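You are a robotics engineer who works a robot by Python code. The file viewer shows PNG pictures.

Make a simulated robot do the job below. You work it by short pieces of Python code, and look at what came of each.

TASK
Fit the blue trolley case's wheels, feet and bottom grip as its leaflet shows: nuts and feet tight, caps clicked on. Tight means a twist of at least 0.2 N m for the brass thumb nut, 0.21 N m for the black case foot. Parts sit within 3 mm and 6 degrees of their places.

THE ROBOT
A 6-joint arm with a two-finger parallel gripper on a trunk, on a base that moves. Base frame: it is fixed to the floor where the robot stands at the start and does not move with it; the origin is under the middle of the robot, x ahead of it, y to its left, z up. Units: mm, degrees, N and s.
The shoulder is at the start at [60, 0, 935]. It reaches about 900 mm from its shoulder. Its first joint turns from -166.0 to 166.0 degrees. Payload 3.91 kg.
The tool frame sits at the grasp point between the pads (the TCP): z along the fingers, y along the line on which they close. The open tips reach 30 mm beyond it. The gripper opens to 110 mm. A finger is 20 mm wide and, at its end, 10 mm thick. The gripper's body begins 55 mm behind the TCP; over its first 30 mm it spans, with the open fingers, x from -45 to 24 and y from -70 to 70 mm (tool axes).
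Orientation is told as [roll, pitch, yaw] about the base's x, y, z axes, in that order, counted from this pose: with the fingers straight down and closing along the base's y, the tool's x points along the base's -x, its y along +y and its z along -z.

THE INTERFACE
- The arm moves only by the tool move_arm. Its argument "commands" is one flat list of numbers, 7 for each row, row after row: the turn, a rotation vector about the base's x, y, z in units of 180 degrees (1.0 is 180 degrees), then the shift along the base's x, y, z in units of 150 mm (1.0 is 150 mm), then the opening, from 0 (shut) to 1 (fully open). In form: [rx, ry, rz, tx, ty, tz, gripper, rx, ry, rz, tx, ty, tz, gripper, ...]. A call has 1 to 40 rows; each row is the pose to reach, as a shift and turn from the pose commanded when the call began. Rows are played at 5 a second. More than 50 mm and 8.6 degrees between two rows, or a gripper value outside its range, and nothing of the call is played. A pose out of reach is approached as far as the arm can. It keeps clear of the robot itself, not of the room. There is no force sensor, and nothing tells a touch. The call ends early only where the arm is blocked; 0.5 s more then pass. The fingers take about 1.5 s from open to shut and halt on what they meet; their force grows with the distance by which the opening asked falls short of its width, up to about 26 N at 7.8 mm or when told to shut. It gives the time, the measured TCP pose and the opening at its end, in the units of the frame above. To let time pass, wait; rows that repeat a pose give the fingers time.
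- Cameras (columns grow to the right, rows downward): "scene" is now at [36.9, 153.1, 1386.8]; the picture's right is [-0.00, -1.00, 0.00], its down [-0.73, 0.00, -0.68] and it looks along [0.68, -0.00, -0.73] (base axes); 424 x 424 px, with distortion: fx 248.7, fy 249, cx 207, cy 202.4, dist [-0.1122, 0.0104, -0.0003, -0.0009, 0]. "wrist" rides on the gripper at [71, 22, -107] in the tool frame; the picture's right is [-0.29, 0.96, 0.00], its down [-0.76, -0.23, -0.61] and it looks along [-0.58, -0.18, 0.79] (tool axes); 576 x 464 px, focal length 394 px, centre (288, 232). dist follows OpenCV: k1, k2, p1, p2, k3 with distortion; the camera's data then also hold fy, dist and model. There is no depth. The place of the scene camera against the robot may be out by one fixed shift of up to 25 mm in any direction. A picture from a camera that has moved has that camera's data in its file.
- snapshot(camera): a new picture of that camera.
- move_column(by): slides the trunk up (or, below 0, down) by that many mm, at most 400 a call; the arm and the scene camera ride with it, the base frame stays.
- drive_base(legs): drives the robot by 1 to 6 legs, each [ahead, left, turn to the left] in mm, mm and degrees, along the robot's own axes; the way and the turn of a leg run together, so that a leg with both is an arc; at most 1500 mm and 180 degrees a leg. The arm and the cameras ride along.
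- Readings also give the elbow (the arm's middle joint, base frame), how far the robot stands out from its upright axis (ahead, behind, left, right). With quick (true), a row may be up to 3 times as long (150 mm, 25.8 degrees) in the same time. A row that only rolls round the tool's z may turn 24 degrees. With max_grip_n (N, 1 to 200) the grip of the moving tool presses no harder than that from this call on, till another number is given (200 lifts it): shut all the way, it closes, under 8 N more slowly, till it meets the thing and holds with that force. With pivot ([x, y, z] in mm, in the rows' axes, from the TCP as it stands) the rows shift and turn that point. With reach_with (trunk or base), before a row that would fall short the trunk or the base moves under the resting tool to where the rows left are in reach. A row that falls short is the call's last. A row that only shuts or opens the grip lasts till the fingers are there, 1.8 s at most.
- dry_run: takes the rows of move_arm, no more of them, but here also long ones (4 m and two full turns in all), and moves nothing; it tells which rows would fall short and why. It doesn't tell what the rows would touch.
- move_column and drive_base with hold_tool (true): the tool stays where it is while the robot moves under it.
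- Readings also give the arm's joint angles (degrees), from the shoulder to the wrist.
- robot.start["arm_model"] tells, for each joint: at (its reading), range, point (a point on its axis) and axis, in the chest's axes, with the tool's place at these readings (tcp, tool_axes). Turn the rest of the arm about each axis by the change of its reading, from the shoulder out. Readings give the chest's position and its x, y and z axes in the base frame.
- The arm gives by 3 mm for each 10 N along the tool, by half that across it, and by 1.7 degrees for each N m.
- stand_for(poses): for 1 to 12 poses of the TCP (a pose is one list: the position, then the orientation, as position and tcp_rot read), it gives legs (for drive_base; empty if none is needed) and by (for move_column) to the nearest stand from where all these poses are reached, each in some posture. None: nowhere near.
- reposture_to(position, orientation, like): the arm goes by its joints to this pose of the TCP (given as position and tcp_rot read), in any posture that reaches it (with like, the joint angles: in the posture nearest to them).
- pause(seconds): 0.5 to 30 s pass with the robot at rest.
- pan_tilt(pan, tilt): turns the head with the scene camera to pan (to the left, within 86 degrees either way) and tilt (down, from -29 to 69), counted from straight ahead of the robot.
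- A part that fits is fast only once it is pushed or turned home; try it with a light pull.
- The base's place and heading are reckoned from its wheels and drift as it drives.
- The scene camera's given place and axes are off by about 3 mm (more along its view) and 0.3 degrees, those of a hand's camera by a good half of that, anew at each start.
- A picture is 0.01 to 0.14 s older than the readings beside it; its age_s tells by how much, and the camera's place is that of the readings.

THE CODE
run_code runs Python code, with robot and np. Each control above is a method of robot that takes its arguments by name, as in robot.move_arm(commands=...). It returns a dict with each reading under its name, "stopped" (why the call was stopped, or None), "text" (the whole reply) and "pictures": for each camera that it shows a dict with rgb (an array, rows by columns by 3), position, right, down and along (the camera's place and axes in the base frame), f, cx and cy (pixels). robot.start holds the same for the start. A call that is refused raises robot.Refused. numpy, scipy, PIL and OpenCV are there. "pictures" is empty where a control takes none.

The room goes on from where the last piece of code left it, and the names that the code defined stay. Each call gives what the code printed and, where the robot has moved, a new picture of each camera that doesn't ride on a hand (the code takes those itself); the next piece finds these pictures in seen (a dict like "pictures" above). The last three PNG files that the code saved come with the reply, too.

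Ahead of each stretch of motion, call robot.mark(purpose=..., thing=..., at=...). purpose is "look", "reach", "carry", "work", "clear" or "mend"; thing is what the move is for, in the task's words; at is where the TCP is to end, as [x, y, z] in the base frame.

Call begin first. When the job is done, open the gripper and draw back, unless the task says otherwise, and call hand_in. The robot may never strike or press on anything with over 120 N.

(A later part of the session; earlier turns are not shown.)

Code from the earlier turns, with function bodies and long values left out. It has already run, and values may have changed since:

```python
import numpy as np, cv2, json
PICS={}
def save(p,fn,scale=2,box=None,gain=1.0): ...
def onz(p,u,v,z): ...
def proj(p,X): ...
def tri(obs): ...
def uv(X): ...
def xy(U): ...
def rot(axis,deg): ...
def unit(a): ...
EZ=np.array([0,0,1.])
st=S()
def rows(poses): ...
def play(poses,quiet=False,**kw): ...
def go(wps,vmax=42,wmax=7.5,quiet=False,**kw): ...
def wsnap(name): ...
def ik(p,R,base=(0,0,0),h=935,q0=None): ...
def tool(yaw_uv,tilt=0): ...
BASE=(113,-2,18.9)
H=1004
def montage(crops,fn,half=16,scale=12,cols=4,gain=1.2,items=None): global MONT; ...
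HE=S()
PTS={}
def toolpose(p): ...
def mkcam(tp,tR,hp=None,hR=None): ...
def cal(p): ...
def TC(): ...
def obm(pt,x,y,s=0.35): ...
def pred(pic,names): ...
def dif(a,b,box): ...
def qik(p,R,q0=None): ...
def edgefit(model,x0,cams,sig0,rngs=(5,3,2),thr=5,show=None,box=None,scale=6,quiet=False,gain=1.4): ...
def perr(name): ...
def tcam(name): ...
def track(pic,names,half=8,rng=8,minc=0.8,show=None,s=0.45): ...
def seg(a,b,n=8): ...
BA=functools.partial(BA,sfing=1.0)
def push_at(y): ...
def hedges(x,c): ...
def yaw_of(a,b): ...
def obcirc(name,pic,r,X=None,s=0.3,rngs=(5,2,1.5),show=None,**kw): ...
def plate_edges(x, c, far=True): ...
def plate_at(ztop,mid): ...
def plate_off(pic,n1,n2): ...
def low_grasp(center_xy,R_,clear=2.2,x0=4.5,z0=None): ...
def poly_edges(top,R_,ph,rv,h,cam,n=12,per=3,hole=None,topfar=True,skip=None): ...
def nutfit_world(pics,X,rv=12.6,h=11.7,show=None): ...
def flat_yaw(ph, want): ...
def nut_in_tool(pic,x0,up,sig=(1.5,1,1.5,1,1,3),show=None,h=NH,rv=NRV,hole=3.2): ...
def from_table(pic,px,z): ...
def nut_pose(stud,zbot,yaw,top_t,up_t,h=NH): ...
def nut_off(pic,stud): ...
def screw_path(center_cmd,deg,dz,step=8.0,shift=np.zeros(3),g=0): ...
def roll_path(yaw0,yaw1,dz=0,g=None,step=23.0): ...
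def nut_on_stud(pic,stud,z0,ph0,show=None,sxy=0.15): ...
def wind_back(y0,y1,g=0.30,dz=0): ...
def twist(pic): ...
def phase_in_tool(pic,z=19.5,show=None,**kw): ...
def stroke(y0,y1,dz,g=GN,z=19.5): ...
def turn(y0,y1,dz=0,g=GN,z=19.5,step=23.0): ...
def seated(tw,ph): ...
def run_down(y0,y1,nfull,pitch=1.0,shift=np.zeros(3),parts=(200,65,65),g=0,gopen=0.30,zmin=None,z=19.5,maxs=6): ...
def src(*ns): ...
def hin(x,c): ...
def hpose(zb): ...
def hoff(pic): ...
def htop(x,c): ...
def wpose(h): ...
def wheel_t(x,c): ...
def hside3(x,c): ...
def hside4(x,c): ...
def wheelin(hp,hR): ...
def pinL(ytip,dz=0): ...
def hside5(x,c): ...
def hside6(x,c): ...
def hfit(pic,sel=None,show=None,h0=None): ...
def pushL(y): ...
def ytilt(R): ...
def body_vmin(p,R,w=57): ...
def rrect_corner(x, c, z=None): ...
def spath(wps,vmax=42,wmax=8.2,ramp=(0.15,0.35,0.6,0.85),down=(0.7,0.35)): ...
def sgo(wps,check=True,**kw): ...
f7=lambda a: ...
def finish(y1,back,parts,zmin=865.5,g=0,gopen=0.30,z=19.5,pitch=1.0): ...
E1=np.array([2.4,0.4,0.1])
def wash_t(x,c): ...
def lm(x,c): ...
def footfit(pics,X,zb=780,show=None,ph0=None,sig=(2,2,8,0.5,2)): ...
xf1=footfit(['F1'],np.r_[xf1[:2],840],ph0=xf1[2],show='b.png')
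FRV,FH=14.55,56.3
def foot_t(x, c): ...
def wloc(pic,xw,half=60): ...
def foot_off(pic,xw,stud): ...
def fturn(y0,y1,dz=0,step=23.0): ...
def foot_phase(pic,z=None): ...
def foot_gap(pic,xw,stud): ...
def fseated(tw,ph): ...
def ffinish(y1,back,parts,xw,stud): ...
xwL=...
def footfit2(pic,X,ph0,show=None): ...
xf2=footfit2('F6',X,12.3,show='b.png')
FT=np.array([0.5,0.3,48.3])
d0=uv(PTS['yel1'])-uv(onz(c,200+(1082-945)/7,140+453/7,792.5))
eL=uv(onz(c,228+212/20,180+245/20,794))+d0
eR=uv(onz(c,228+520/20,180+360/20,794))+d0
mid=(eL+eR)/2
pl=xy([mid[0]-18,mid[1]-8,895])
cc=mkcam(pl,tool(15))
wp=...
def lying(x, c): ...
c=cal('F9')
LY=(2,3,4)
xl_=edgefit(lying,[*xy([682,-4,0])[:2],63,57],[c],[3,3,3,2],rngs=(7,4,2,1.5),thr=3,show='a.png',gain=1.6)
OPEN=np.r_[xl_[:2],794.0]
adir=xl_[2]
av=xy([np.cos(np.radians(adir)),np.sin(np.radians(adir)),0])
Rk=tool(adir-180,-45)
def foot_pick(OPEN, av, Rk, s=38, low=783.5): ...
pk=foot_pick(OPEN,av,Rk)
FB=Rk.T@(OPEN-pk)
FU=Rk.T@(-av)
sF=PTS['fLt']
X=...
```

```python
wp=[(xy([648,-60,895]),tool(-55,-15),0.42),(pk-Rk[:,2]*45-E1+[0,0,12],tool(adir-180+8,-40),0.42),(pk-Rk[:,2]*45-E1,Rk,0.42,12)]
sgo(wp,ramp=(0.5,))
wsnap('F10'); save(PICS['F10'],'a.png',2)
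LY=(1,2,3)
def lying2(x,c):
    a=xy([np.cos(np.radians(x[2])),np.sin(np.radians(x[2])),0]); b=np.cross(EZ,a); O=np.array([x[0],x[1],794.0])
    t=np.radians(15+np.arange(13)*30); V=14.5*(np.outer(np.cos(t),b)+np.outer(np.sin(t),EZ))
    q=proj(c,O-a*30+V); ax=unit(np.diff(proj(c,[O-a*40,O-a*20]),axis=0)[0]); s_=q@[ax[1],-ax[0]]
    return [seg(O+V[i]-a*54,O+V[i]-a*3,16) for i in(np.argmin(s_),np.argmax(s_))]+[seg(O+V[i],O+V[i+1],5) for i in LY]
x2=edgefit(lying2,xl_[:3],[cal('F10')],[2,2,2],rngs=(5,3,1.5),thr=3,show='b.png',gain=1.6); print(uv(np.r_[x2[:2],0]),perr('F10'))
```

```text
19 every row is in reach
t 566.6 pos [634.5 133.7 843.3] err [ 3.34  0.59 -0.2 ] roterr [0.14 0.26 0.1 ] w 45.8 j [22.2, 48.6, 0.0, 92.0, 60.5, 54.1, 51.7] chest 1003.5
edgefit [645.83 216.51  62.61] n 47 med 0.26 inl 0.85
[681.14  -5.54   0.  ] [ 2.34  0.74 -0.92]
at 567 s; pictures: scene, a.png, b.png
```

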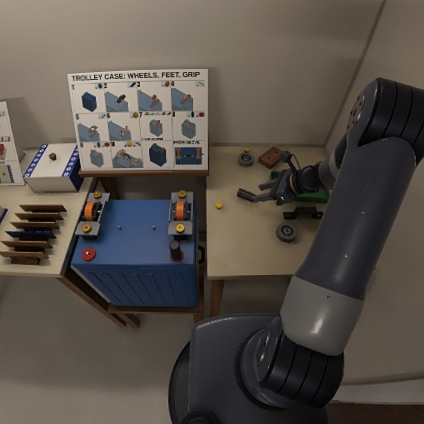

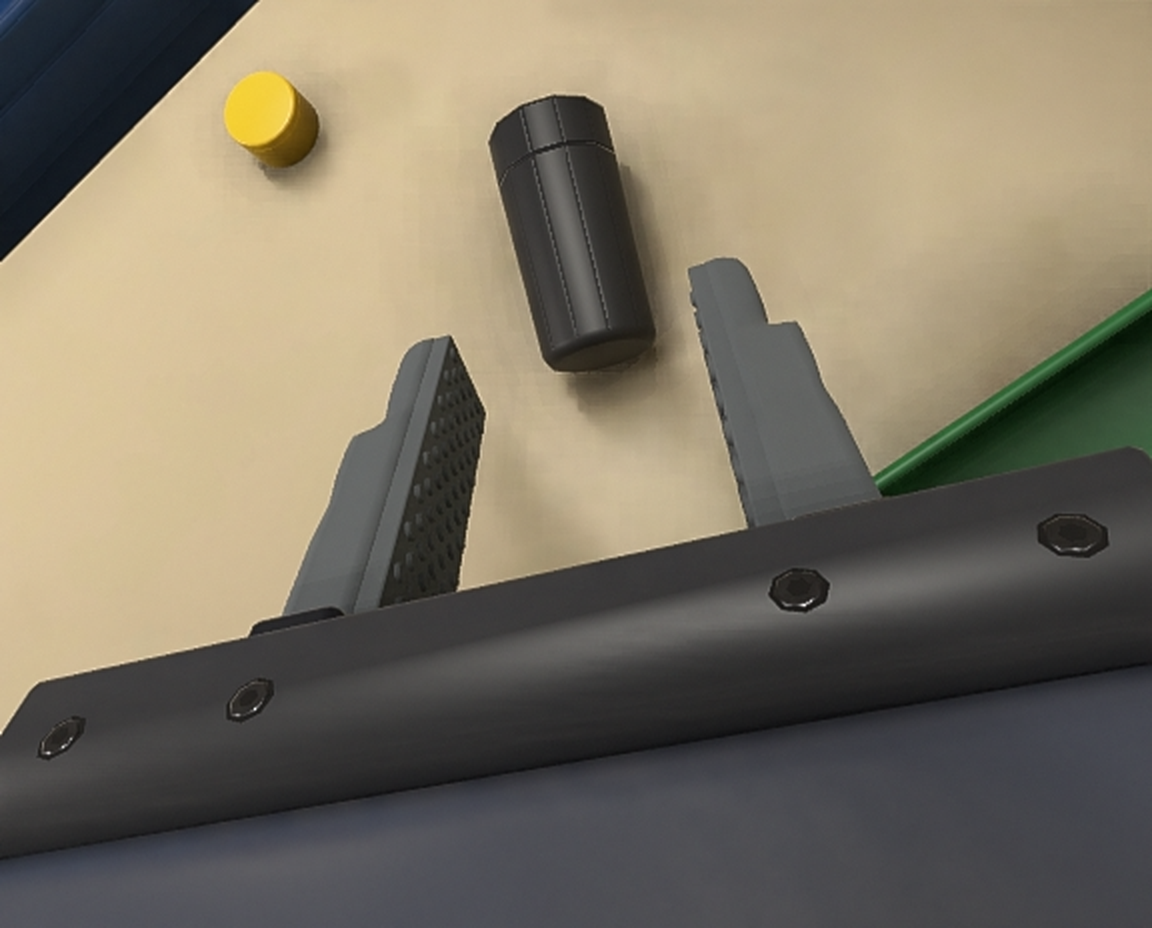

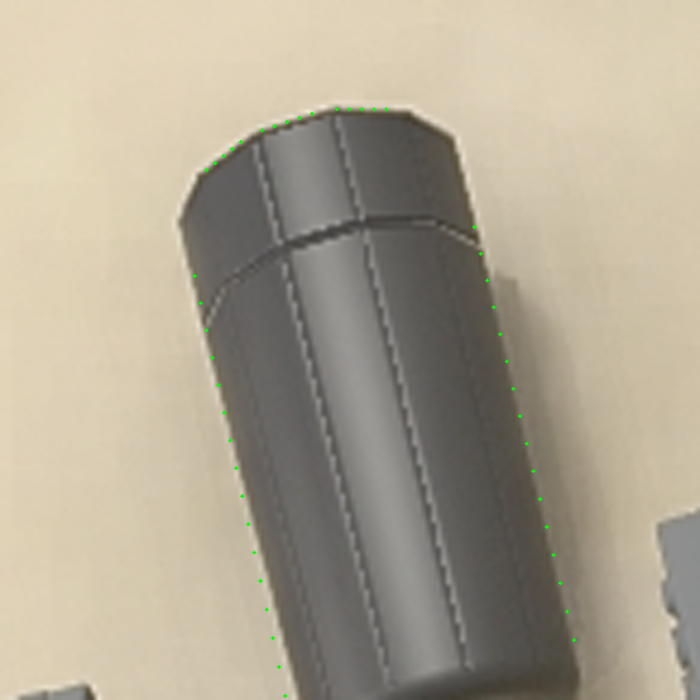

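```python
OPEN=np.r_[x2[:2],794.0]; adir=62.3; av=xy([np.cos(np.radians(adir)),np.sin(np.radians(adir)),0]); Rk=tool(adir-180,-45)
pk=foot_pick(OPEN,av,Rk); e=np.array([2.4,0.6,-0.3])
go([(pk-e-Rk[:,2]*12,Rk,0.37,16),(pk-e,Rk,0.35,7)])
play([(st.p,st.R,0)]*3)
wsnap('F11')
def foot_t2(x,c):
    F=rot([0,1,0],x[3])@rot([1,0,0],x[4]); t=np.radians(15+x[5]+np.arange(13)*30); V=np.stack([np.cos(t),np.sin(t),0*t],1)*14.5
    B=x[:3]+V@F.T; a=F[:,2]
    return [seg(B[i],B[i+1],6) for i in(10,11,0,1)]+[seg(B[i]-a*2,B[i]-a*SL[i],10) for i in(3,9,11,0)]
SL={3:16,9:22,11:50,0:50}
tp,tR=toolpose(PICS['F11']); b0=tR.T@(OPEN-tp); print(b0,tR.T@av)
xk0=edgefit(foot_t2,[*b0,45,0,0],[tcam('F11')],[1,1,0.5,0.3,0.5,1],rngs=(3,1.5),thr=3,show='b.png',gain=1.6)
save(PICS['F11'],'a.png',2)
```

```text
t 568.1 pos [638.  165.5 813.9] err [2.45 1.13 1.82] roterr [0.02 0.14 0.04] w 38.7 j [18.0, 53.0, 0.0, 90.9, 65.2, 50.3, 49.2] chest 1003.5
t 569.1 pos [637.7 165.5 814.2] err [2.15 1.13 2.12] roterr [0.03 0.21 0.11] w 27.5 j [18.0, 53.0, 0.0, 91.0, 65.2, 50.3, 49.3] chest 1003.5
[22.53  0.78 50.53] [ 0.71 -0.    0.71]
edgefit [24.6   0.28 45.15 45.08  0.93  2.83] n 64 med 0.17 inl 0.98
at 569 s; pictures: scene, b.png, a.png
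```

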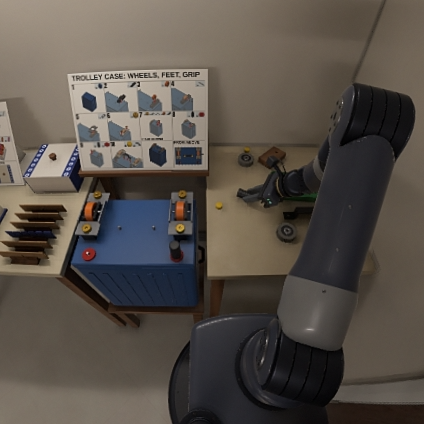

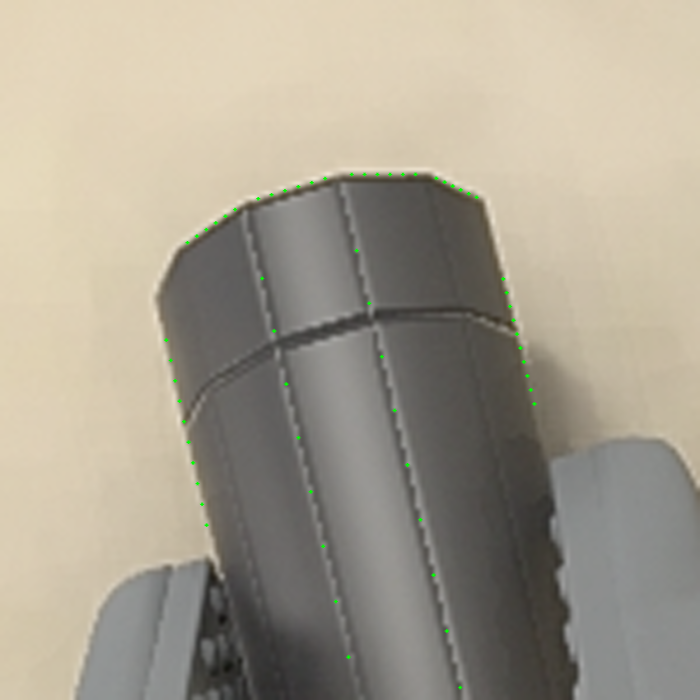

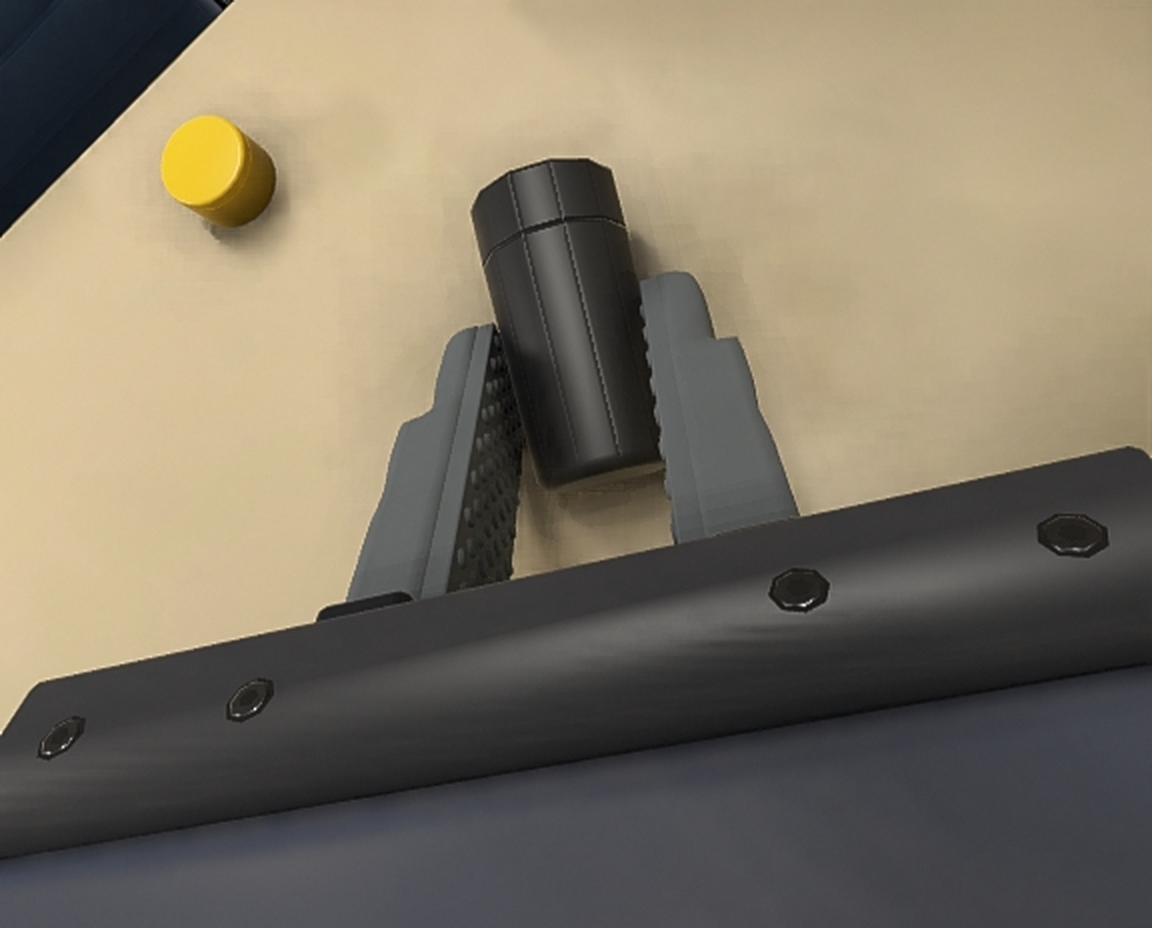

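```python
for n_ in('F10','F11'): obcirc('yel1',n_,10.3)
BA(only=['yel1']); print(perr('F11'))
def lying3(x,c):
    a=xy([np.cos(np.radians(x[2])),np.sin(np.radians(x[2])),0]); b=np.cross(EZ,a); O=np.array([x[0],x[1],780+x[3]*0.966])
    tp,tR=toolpose(PICS['F11']); xx=np.r_[tR.T@(O-tp),np.degrees(np.arctan2(*(tR.T@a)[[0,2]])),-np.degrees(np.arcsin((tR.T@a)[1])),x[4],x[3]]
    global XX; XX=xx
    return foot_t3(xx,c)
def foot_t3(x,c):
    F=rot([0,1,0],x[3])@rot([1,0,0],x[4]); t=np.radians(15+x[5]+np.arange(13)*30); V=np.stack([np.cos(t),np.sin(t),0*t],1)*(x[6] if len(x)>6 else FRV)
    B=x[:3]+V@F.T; a=F[:,2]
    return [seg(B[i],B[i+1],6) for i in(10,11,0,1)]+[seg(B[i]-a*2,B[i]-a*SL[i],10) for i in(3,9,11,0)]
x=edgefit(lying3,[*OPEN[:2],adir,14.8,0],[tcam('F11')],[2,2,1,0.5,2],rngs=(3,1.5),thr=3,show='b.png',gain=1.6); lying3(x,TC()); xk0=XX[:6].copy(); FRV=x[3]; print(XX)
```

```text
circ yel1 F10 r 10.5 dpx [1.57 0.89]
  circ yel1 F11 r 10.62 dpx [-1.18 -0.09]
HE [ 2.28 -0.27 -1.95  0.06 -0.    0.01] f -0.0 dq [ 0. -0.  0.  0. -0.  0.] fing [-0.23  0.72 -0.66] chi2 277.6 px 0.17 tool px 0.91 pose rms [0.42 0.39 0.34 0.01 0.02 0.02]
  yel1 [629.55  61.08 792.12] [0.22 0.22 0.37]
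[2.17 1.05 1.43]
edgefit [645.04 216.52  63.33  14.97   2.65] n 64 med 0.15 inl 0.98
[23.08 -0.42 49.95 45.06  1.05  2.65 14.97]
at 569 s; pictures: b.png
```

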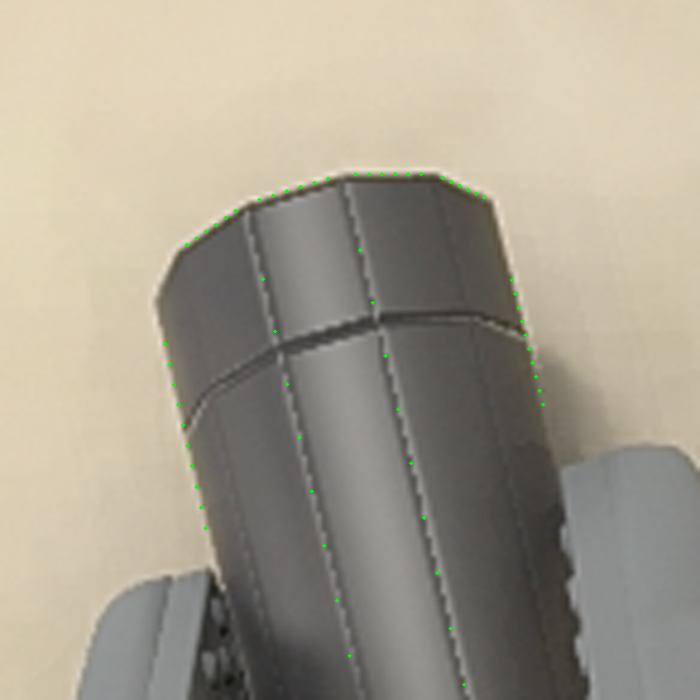

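```python
robot.mark(purpose='carry',thing='black foot (left)',at=xy([424,428,866]).tolist())
play(spath([(st.p+[0,0,8],Rk,0,4),(st.p+xy([-8,4,70]),Rk,0,11)],ramp=(0.5,)))
wsnap('F12'); xk1=edgefit(foot_t3,xk0,[tcam('F12')],[1,1,0.3,2,1,2],rngs=(4,2,1.5),thr=3,show='b.png',gain=1.6); print(dif('F11','F12',(245,85,305,140)))
```

```text
t 571.6 pos [629.3 166.8 882.3] err [2.62 1.25 0.22] roterr [0.03 0.21 0.01] w 27.5 j [17.9, 42.9, 0.0, 93.2, 59.8, 53.8, 58.1] chest 1003.5
edgefit [23.24 -0.39 49.89 45.75  0.99  2.71] n 64 med 0.14 inl 0.95
(array([ 0.2 , -0.05], dtype=float32), 0.997)
at 572 s; pictures: scene, b.png
```

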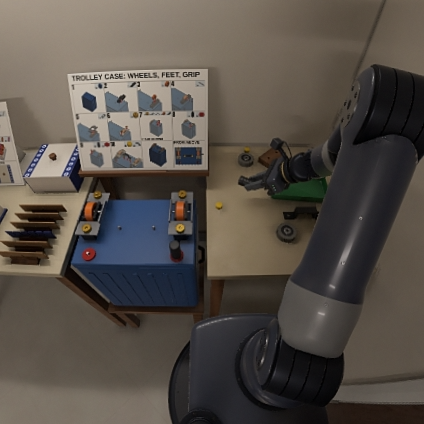

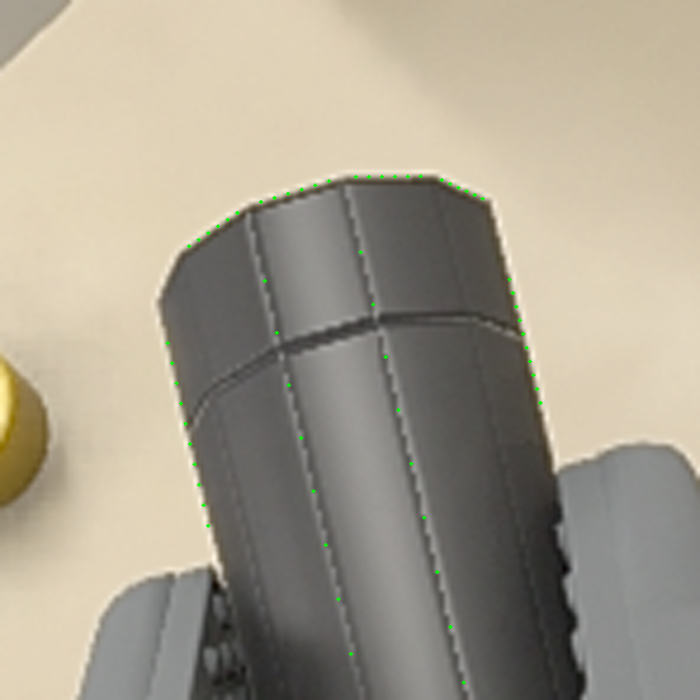

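```python
FB=np.array([23.15,-0.2,49.9]); FU=-np.array([np.sin(np.radians(45.2)),0,np.cos(np.radians(45.2))])
sF=PTS['fLt']; Y0=28; ph_,Rh_=nut_pose(sF,sF[2]+14,Y0,FB,FU,h=0); print(uv(ph_))
wp=[(xy([622,35,938]),tool(-88,-27),0),(xy([540,220,948]),tool(-38,4),0),(xy([450,385,928]),tool(10,34),0),(ph_-E1+[0,0,14],Rh_,0,22),(ph_-E1,Rh_,0,8)]
ps=spath(wp,vmax=30); q=None; low=[]
for p_,R_,g_ in ps:
    q,e_,d_=ik(p_,R_,BASE,H,q if q is not None else None); low.append(uv(p_+R_@FB).round().tolist())
print(len(ps),low[::3])
sgo(wp,vmax=30)
wsnap('F13'); save(PICS['F13'],'a.png',2)
print(dif('F12','F13',(245,85,305,140)))
```

```text
[422.61 426.38 880.85]
26 [[669.0, 1.0, 865.0], [647.0, 37.0, 881.0], [610.0, 94.0, 903.0], [567.0, 159.0, 899.0], [530.0, 221.0, 897.0], [500.0, 285.0, 887.0], [472.0, 352.0, 877.0], [447.0, 413.0, 857.0], [437.0, 436.0, 832.0]]
26 every row is in reach
t 577.8 pos [260.7 538.8 882. ] err [ 2.33 -1.53  1.25] roterr [-0.15  0.14 -0.3 ] w 27.3 j [-72.2, 41.3, 0.0, 97.2, -79.6, 30.1, 112.7] chest 1004.9
None
at 578 s; pictures: scene, a.png
```

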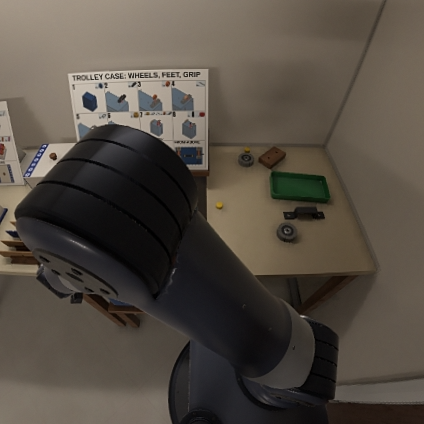

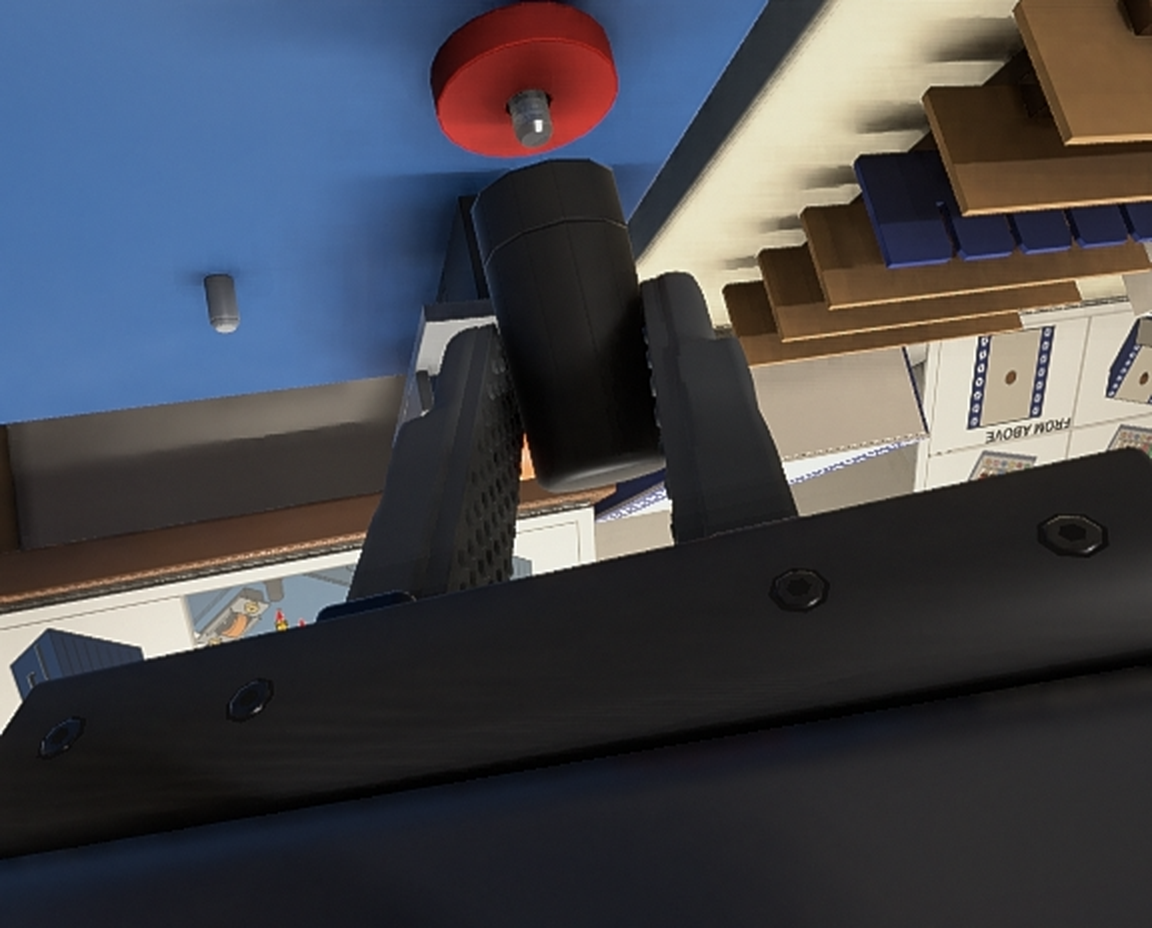

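```python
montage(pred('F13',['fLt','gLt'])+[('F13',277,84),('F12',277,84)],'a.png',half=16,scale=11,cols=4,gain=1.5)
xk2=edgefit(lambda x,c:foot_t3(x,c)[:6],xk1,[tcam('F13')],[1,1,0.3,1,1,1],rngs=(3,1.5),thr=3,show='b.png',gain=2)
```

```text
edgefit [23.15 -0.5  49.76 45.62  1.21  2.54] n 44 med 0.19 inl 0.95
at 578 s; pictures: a.png, b.png
```

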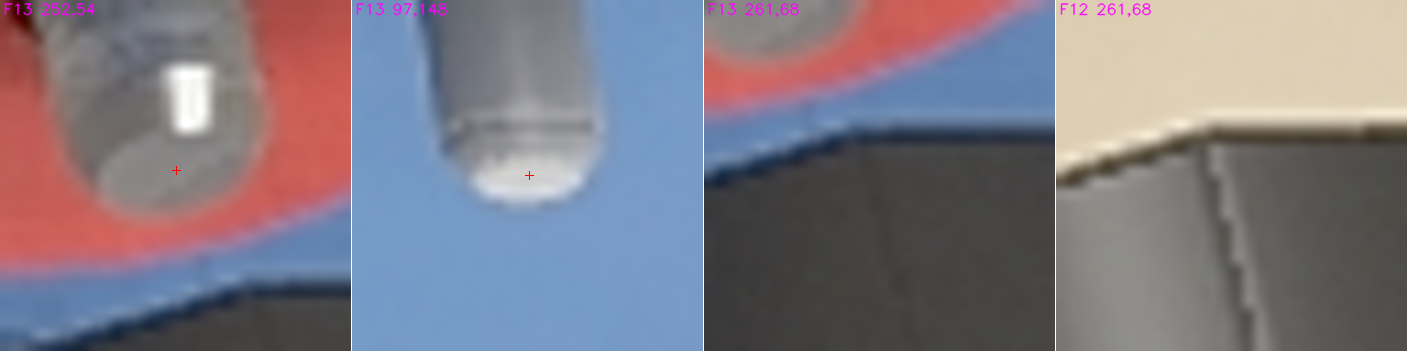

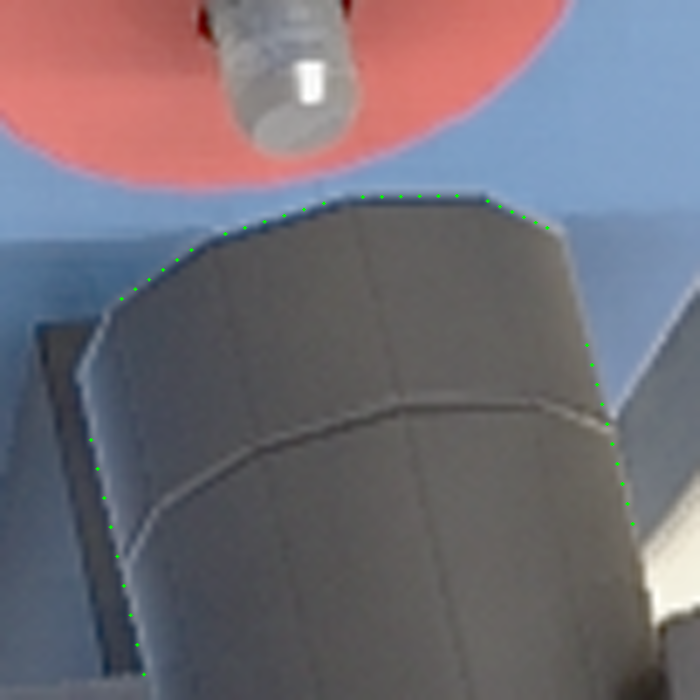

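```python
obm('fLt',173,172); obm('gLt',527,179,0.5); BA(only=['fL'])
FB=np.array([23.15,-0.4,49.85]); sF=PTS['fLt']
def fb_off(pic):
    tp,tR=toolpose(PICS[pic]); o=tp+tR@FB-PTS['fLt']; print('foot bottom - tip',uv(o),'tilt',uv(tR@FU)[:2]*57.3,'err',perr(pic)); return o
o=fb_off('F13'); pc=st.p-o*[0.9,0.9,0]
go([(pc+[0,0,-5],st.R,0,5),(pc+[0,0,-o[2]+3],st.R,0,4)])
wsnap('F14'); track('F14',['gLt']); BA(only=['gL']); o=fb_off('F14'); d=wloc('F14',xwL); print(uv(d)); save(PICS['F14'],'a.png',2)
```

```text
HE [ 2.28 -0.27 -1.96  0.06  0.    0.01] f -0.0 dq [-0. -0.  0.  0. -0.  0.] fing [-0.23  0.72 -0.66] chi2 277.8 px 0.17 tool px 0.91 pose rms [0.41 0.39 0.34 0.01 0.02 0.01]
  fLt [439.55 435.16 815.25] [0.16 0.14 0.18]
foot bottom - tip [-0.61 -1.11 13.83] tilt [0.15 0.1 ] err [ 2.07 -0.49 -0.06]
t 578.9 pos [261.5 541.8 870.1] err [2.93 0.34 0.18] roterr [-0.15  0.14 -0.3 ] w 27.3 j [-72.3, 42.9, 0.0, 96.9, -81.9, 30.0, 115.4] chest 1004.9
  trk F14 gLt 0.97 [0.75 1.5 ] F13 
HE [ 2.28 -0.28 -1.99  0.06  0.    0.01] f -0.0 dq [-0. -0.  0.  0. -0.  0.] fing [-0.22  0.72 -0.67] chi2 280.1 px 0.17 tool px 0.89 pose rms [0.41 0.39 0.34 0.01 0.02 0.01]
  gLt [528.61 363.06 814.31] [0.12 0.13 0.18]
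foot bottom - tip [0.61 0.49 2.76] tilt [0.18 0.08] err [ 2.55  0.28 -0.26]
edgefit [-0.01 -0.29 -0.11] n 54 med 0.28 inl 0.83
[-0.11 -0.27 -0.11]
at 579 s; pictures: scene, a.png
```

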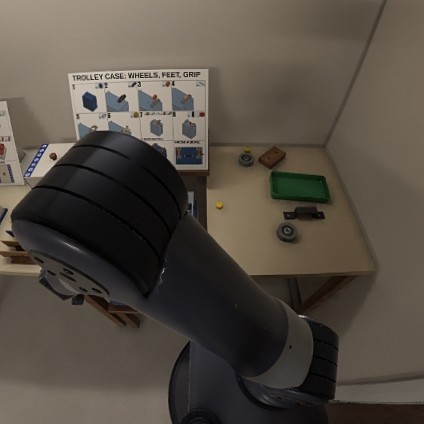

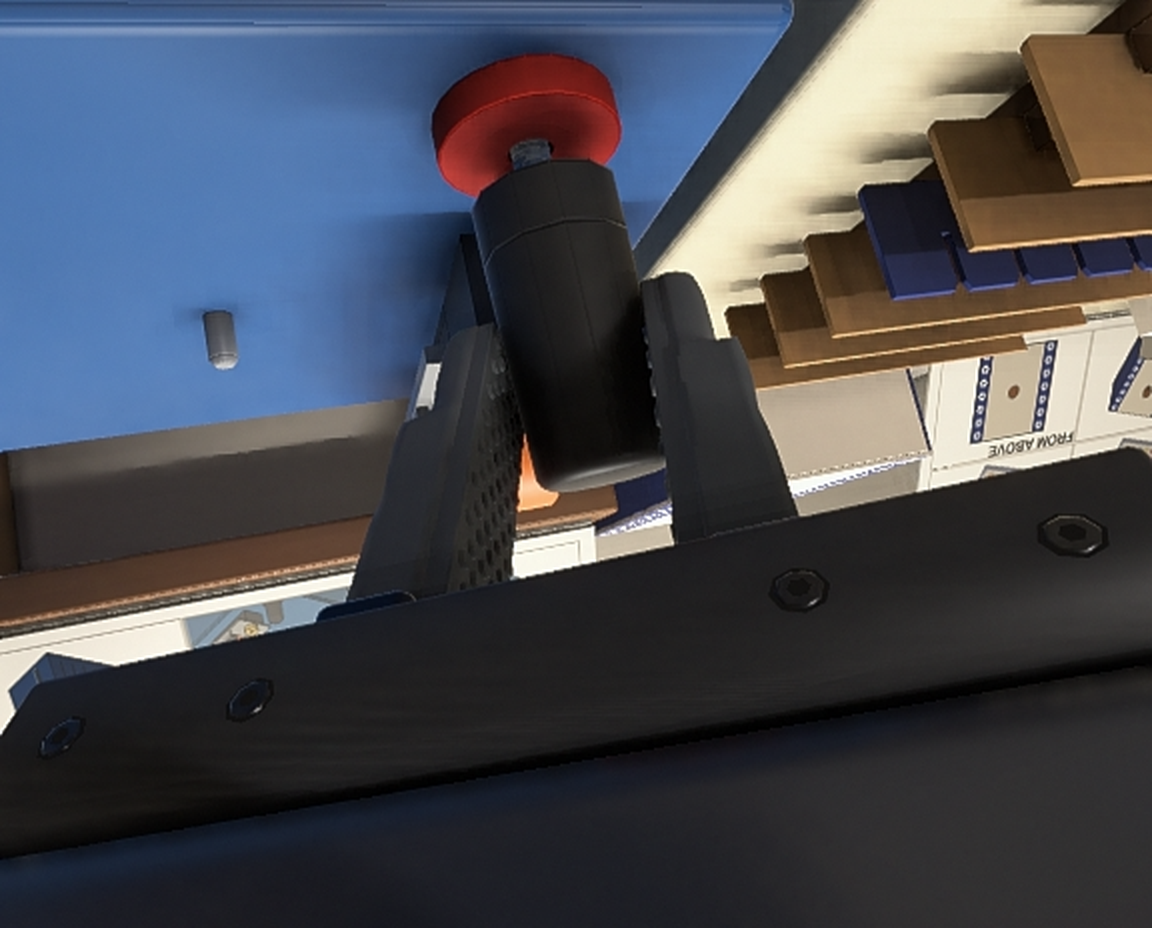

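```python
robot.mark(purpose='work',thing='black foot (left)',at=(st.p+[0,0,-6.5]).tolist())
pc=st.p-xy([0.5,0.5,0])
play([(pc+[0,0,dz],st.R,0) for dz in(-1,-2.6,-4.2,-5.5,-6.5)])
wsnap('F15'); track('F15',['gLt']); BA(only=['gL']); o=fb_off('F15'); d=wloc('F15',xwL); print(uv(d))
xk3=edgefit(lambda x,c:foot_t3(x,c)[:6],xk2,[tcam('F15')],[1,1,0.3,1,1,1],rngs=(3,1.5),thr=3)
save(PICS['F15'],'a.png',4,(190,20,370,200))
ps=screw_path(st.p+st.R@FB,90,-0.3,step=6.5); print(robot.dry_run(commands=rows(ps))['text'])
```

```text
t 580.0 pos [260.2 542.  867.4] err [1.94 1.18 3.98] roterr [ 0.07 -0.07 -0.3 ] w 27.3 j [-72.4, 43.3, 0.0, 97.0, -83.3, 30.1, 117.1] chest 1005.0
  trk F15 gLt 0.98 [0.75 1.5 ] F14 
HE [ 2.28 -0.28 -2.02  0.06  0.01  0.02] f -0.0 dq [-0. -0.  0.  0. -0.  0.] fing [-0.22  0.73 -0.68] chi2 282.4 px 0.17 tool px 0.88 pose rms [0.41 0.39 0.35 0.01 0.02 0.01]
  gLt [528.61 363.07 814.37] [0.11 0.13 0.17]
foot bottom - tip [-0.25  0.57  0.03] tilt [-0.08 -0.06] err [1.84 0.53 3.45]
edgefit [-0.33 -0.18  0.02] n 54 med 0.28 inl 0.81
[-0.37 -0.07  0.02]
edgefit [23.12 -0.44 49.6  45.5   0.98  2.24] n 44 med 0.17 inl 0.95
every row is in reach
at 580 s; pictures: scene, a.png
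```

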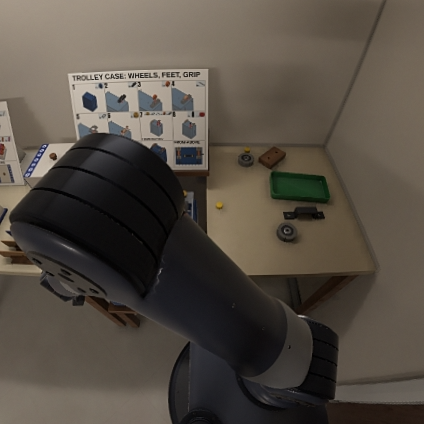

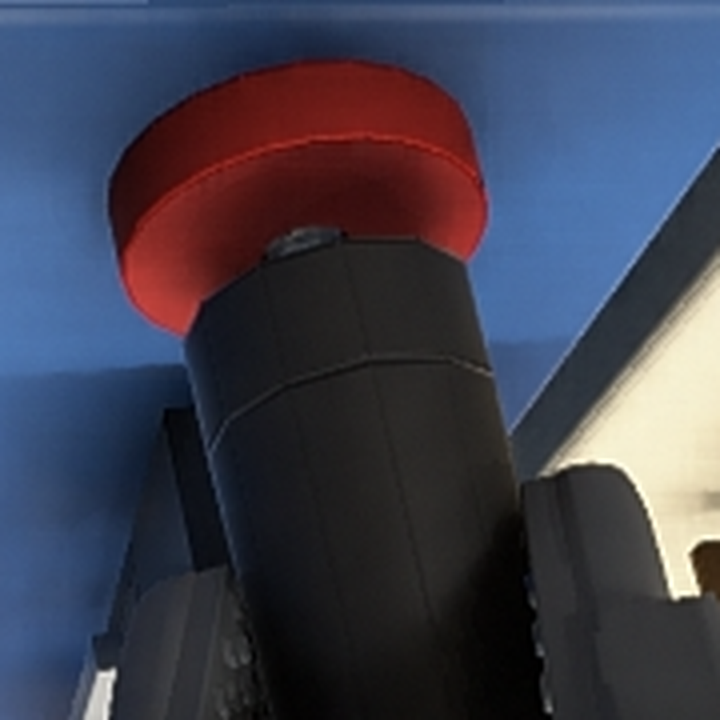

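```python
robot.mark(purpose='mend',thing='black foot (left)',at=(st.p+[0,0,4.5]).tolist())
play([(st.p+[0,0,dz],st.R,0) for dz in(2.5,4.8)])
wsnap('F16'); track('F16',['gLt']); BA(only=['gL']); o=fb_off('F16')
def stand_m(ph0,X,cams):
    def m(x,c):
        t=np.radians(x[2]+np.arange(13)*30); U=np.stack([np.cos(t),np.sin(t),0*t],1); Bv=np.array([x[0],x[1],x[5]])+x[3]*U; Tv=np.array([x[0],x[1],x[5]+55])+x[4]*U
        t0=np.radians(ph0+np.arange(12)*30); d=unit((c['position']-X)[:2]); cs=np.cos(t0+np.radians(15))*d[0]+np.sin(t0+np.radians(15))*d[1]; sd=-np.cos(t0)*d[1]+np.sin(t0)*d[0]
        return [seg(Bv[i],Bv[i+1],5) for i in range(12) if cs[i]>0.3]+[seg(Bv[i],Tv[i],24) for i in(np.argmin(sd),np.argmax(sd))]
    return m
for n_,x_ in(('F1',xf1),('F6',xf2),('PB1',xf1),('H2',xf2)):
    X=np.r_[x_[:2],810]; x=edgefit(stand_m(x_[2],X,None),[x_[0],x_[1],x_[2],14.5,14.5,780],[cal(n_)],[2,2,3,1,1,0.05],rngs=(3,2,1.5),thr=3,show='a.png' if n_=='F1' else None,gain=1.7)
```

```text
t 580.9 pos [260.2 540.6 868.8] err [ 1.94 -0.22  0.58] roterr [-0.22  0.21 -0.5 ] w 27.3 j [-72.2, 42.9, 0.0, 97.0, -82.2, 29.9, 115.7] chest 1004.8
  trk F16 gLt 0.98 [0.5 0.5] F14 
HE [ 2.28 -0.28 -2.03  0.06  0.01  0.02] f -0.0 dq [ 0. -0.  0.  0. -0.  0.] fing [-0.22  0.73 -0.69] chi2 282.8 px 0.17 tool px 0.88 pose rms [0.41 0.39 0.34 0.01 0.02 0.01]
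  gLt [528.61 363.07 814.4 ] [0.11 0.13 0.17]
foot bottom - tip [-0.89  0.16  2.11] tilt [0.26 0.09] err [1.6  0.19 0.87]
edgefit [593.48 -56.85  -0.26  15.14  13.96 780.  ] n 68 med 0.15 inl 0.99
edgefit [743.76 178.72  12.41  15.17  13.98 780.  ] n 68 med 0.12 inl 1.0
edgefit [593.91 -57.28   0.47  15.13  13.88 780.  ] n 73 med 0.15 inl 0.86
edgefit [743.93 179.15  12.13  14.74  13.74 780.  ] n 73 med 0.09 inl 0.99
at 581 s; pictures: scene, a.png
```

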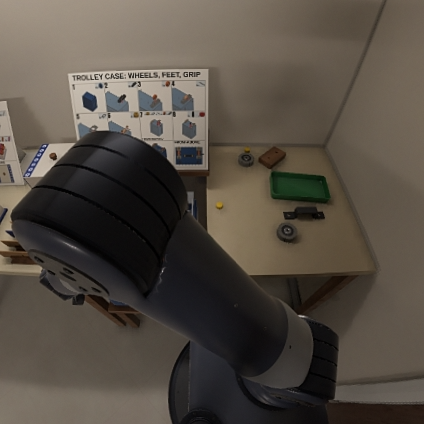

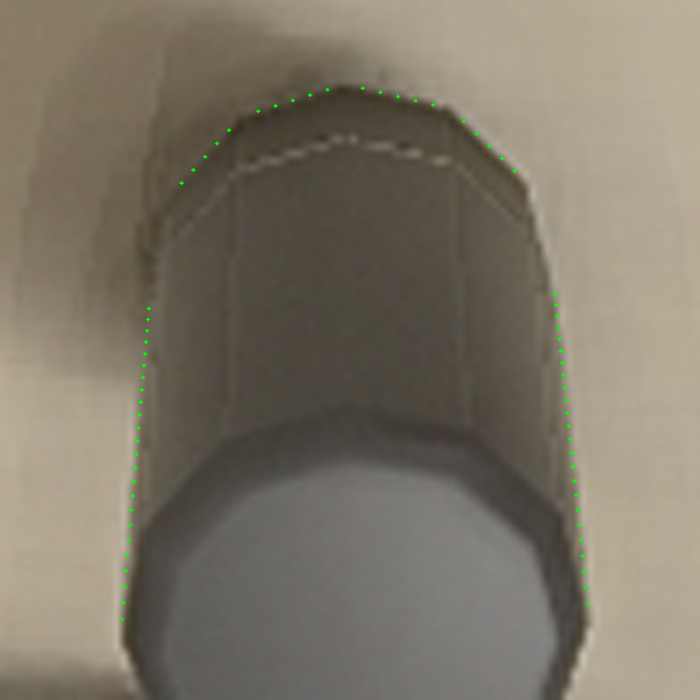

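```python
def foot_t4(x,c,inner=True):
    F=rot([0,1,0],x[3])@rot([1,0,0],x[4]); t=np.radians(15+x[5]+np.arange(13)*30); U=np.stack([np.cos(t),np.sin(t),0*t],1)@F.T; a=F[:,2]
    P=lambda i,s: x[:3]-a*s+U[i]*(15.13-s*1.18/55)
    L=[seg(P(i,0),P(i+1,0),6) for i in(10,11,0,1)]+[seg(P(3,1),P(3,17),10),seg(P(9,1),P(9,24),12),seg(P(8,40),P(8,54),8)]
    if inner: L+=[seg(P(i,11),P(i,52),12) for i in(11,0)]
    return L
for n_ in('F11','F12','F13','F16'):
    x=edgefit(lambda x,c:foot_t4(x,c,n_ in('F11','F12')),[23.1,0,49.9,46.2,0,0],[tcam(n_)],[2,1,3,1,1,2],rngs=(3,2,1.5),thr=3,show='a.png' if n_=='F12' else None,gain=1.7)
    if n_=='F11': tp,tR=toolpose(PICS[n_]); print('   axis height at open end',(tp+tR@x[:3])[2]-780)
for n_ in('F2','F3','F4','F7'):
    def m(x,c):
        t=np.radians(15+x[3]+np.arange(13)*30); V=x[:3]+15.13*np.stack([np.cos(t),np.sin(t),0*t],1); return [seg(V[i],V[i+1],6) for i in(10,11,0,1)]
    x=edgefit(m,[0,0.3,48.1,0],[tcam(n_)],[2,1,0.05,2],rngs=(3,1.5),thr=3)
    if n_=='F4': tp,tR=toolpose(PICS[n_]); print('   right foot on stud, offset',uv(tp+tR@x[:3]-PTS['fRt']))
```

```text
edgefit [23.28 -0.19 48.86 45.08  0.36  4.11] n 78 med 0.21 inl 0.96
   axis height at open end 15.373120264660088
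edgefit [23.2  -0.03 48.38 44.02  0.15  4.59] n 78 med 0.26 inl 0.92
edgefit [23.31  0.   47.72 44.02  0.21  5.05] n 54 med 0.22 inl 0.91
edgefit [23.43  0.03 47.79 44.95 -0.11  4.54] n 54 med 0.19 inl 0.96
edgefit [-0.59  0.27 48.1  -0.11] n 24 med 0.06 inl 1.0
edgefit [-0.58  0.13 48.1  -0.03] n 24 med 0.13 inl 1.0
edgefit [-0.5   0.13 48.1  -0.5 ] n 24 med 0.08 inl 0.96
   right foot on stud, offset [-0.29 -0.22 -2.61]
edgefit [ 0.05  0.21 48.1   0.17] n 24 med 0.12 inl 1.0
at 581 s; pictures: a.png
```

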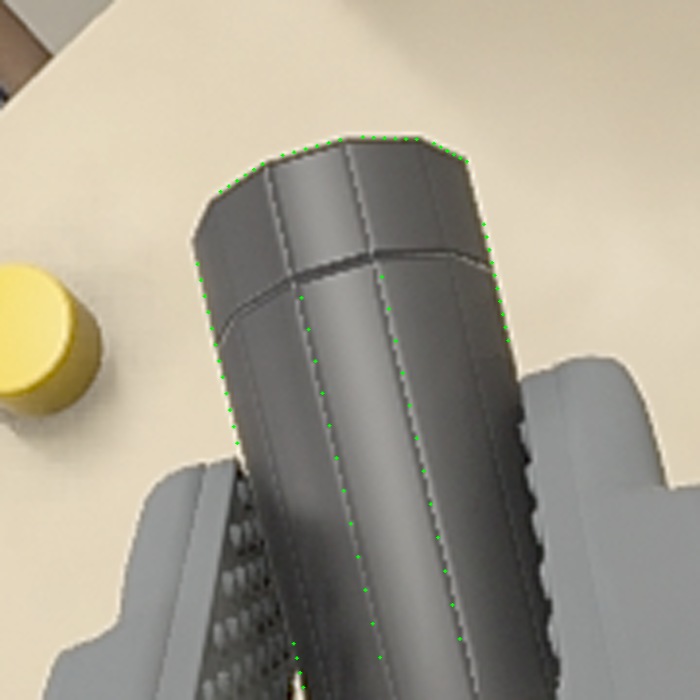

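```python
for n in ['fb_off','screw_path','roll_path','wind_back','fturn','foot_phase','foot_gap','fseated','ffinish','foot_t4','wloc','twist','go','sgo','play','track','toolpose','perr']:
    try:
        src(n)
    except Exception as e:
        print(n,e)
print(st.p,yaw_of(st.R),st.g,FB,FU,FT,E1)
print(PTS['fLt'],PTS['gLt'],PTS['gRt'])
```

```text
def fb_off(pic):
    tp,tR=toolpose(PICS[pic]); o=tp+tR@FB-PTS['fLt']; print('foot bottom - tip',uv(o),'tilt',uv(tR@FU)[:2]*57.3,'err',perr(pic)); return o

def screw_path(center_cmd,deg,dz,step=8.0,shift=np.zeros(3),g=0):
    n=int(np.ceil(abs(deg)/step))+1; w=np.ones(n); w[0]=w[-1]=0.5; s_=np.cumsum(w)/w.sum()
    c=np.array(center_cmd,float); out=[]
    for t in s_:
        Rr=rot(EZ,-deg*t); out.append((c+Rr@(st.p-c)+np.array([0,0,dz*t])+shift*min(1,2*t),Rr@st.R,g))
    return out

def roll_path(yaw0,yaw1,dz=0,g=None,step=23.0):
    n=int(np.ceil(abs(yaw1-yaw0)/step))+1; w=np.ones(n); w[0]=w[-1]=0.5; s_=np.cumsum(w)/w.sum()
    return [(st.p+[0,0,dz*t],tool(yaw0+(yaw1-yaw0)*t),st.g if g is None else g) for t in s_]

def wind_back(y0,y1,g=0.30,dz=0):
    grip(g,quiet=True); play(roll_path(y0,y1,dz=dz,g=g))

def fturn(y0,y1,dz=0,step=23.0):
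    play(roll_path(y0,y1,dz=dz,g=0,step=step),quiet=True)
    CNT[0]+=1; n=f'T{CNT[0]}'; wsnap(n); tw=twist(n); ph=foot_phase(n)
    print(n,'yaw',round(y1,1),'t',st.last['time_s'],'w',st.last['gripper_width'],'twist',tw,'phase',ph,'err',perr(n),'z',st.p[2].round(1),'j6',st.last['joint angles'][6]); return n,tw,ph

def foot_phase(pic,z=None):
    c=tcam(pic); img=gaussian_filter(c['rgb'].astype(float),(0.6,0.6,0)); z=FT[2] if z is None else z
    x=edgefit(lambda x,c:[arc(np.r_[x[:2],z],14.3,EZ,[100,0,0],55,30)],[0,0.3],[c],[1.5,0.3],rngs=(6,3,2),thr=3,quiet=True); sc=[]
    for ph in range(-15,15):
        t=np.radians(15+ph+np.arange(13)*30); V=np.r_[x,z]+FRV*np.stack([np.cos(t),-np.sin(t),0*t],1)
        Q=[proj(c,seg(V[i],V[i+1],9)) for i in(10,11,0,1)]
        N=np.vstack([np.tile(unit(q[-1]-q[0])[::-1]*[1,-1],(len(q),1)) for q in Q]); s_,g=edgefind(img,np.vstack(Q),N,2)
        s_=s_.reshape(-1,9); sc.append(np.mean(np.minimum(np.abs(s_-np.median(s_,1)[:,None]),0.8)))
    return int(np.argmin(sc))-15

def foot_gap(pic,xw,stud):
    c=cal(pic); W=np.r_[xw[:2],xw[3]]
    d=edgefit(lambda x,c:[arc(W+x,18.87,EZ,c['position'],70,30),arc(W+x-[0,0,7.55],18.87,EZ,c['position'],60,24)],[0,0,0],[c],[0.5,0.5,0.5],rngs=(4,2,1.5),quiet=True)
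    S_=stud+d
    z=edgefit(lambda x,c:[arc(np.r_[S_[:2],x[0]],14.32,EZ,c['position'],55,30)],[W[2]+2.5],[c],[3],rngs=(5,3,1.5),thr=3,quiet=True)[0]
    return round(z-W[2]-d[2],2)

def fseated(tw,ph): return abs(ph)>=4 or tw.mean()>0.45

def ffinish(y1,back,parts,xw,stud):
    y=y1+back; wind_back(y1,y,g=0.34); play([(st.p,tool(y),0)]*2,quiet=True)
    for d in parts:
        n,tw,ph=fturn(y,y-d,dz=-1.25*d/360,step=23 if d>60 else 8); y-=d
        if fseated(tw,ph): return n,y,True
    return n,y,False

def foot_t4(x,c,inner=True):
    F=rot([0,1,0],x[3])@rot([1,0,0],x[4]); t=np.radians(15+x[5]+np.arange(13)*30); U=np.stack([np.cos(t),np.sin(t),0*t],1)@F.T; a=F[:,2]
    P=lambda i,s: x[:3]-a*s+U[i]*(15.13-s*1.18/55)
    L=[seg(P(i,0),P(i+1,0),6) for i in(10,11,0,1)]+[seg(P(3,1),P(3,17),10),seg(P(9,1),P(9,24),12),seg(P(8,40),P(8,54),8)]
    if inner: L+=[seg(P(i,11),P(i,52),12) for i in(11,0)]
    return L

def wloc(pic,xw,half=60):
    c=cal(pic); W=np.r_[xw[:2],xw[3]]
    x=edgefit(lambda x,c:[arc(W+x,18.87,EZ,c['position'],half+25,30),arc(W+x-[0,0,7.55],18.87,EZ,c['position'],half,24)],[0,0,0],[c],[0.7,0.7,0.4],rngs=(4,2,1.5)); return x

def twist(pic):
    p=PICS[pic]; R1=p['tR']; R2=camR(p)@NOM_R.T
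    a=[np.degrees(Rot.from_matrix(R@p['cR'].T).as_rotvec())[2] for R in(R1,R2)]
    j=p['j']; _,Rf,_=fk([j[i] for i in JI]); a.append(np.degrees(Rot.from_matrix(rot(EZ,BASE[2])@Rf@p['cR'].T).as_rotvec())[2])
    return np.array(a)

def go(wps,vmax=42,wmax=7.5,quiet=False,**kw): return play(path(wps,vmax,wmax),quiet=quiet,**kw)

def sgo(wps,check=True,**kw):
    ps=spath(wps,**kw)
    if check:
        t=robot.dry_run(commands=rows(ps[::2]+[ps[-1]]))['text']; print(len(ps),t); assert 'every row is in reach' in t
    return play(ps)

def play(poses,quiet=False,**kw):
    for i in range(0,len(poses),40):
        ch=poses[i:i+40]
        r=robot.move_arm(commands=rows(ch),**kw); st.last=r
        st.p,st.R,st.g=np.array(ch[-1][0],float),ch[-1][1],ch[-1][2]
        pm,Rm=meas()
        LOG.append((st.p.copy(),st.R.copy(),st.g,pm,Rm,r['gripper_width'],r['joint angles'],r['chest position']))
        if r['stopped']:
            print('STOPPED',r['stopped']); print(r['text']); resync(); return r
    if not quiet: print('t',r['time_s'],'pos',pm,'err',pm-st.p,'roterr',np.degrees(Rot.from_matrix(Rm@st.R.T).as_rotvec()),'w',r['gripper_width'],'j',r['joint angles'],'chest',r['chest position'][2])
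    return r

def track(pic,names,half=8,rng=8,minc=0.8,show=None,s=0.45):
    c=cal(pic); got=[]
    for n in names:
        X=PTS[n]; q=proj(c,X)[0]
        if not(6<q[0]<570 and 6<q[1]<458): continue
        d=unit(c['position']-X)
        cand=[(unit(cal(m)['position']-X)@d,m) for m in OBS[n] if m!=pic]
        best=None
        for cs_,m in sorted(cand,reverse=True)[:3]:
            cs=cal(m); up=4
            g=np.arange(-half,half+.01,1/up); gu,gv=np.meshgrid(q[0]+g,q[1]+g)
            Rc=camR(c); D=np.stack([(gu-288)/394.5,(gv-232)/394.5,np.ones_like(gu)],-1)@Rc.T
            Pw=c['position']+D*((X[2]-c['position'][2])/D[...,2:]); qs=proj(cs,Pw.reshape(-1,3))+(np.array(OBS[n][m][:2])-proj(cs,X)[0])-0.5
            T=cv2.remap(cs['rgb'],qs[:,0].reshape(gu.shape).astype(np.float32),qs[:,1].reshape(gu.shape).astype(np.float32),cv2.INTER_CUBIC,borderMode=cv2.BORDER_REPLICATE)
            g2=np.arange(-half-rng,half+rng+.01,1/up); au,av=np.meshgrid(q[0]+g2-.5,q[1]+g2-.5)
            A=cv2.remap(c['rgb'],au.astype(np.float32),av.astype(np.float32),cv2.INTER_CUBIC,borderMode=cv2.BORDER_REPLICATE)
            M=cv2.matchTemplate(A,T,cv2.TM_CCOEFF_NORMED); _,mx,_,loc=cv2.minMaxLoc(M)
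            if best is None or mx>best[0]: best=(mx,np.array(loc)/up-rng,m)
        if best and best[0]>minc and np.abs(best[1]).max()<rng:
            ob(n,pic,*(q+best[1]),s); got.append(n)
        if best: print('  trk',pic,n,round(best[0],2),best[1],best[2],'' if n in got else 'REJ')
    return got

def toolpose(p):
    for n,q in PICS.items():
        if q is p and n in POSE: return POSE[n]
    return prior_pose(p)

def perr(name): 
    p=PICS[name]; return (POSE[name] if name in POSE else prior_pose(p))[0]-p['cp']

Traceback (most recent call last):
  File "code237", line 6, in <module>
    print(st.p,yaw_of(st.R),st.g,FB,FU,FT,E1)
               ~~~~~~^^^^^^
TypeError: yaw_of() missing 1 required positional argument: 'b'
at 581 s; pictures: none, as the robot has not moved
```

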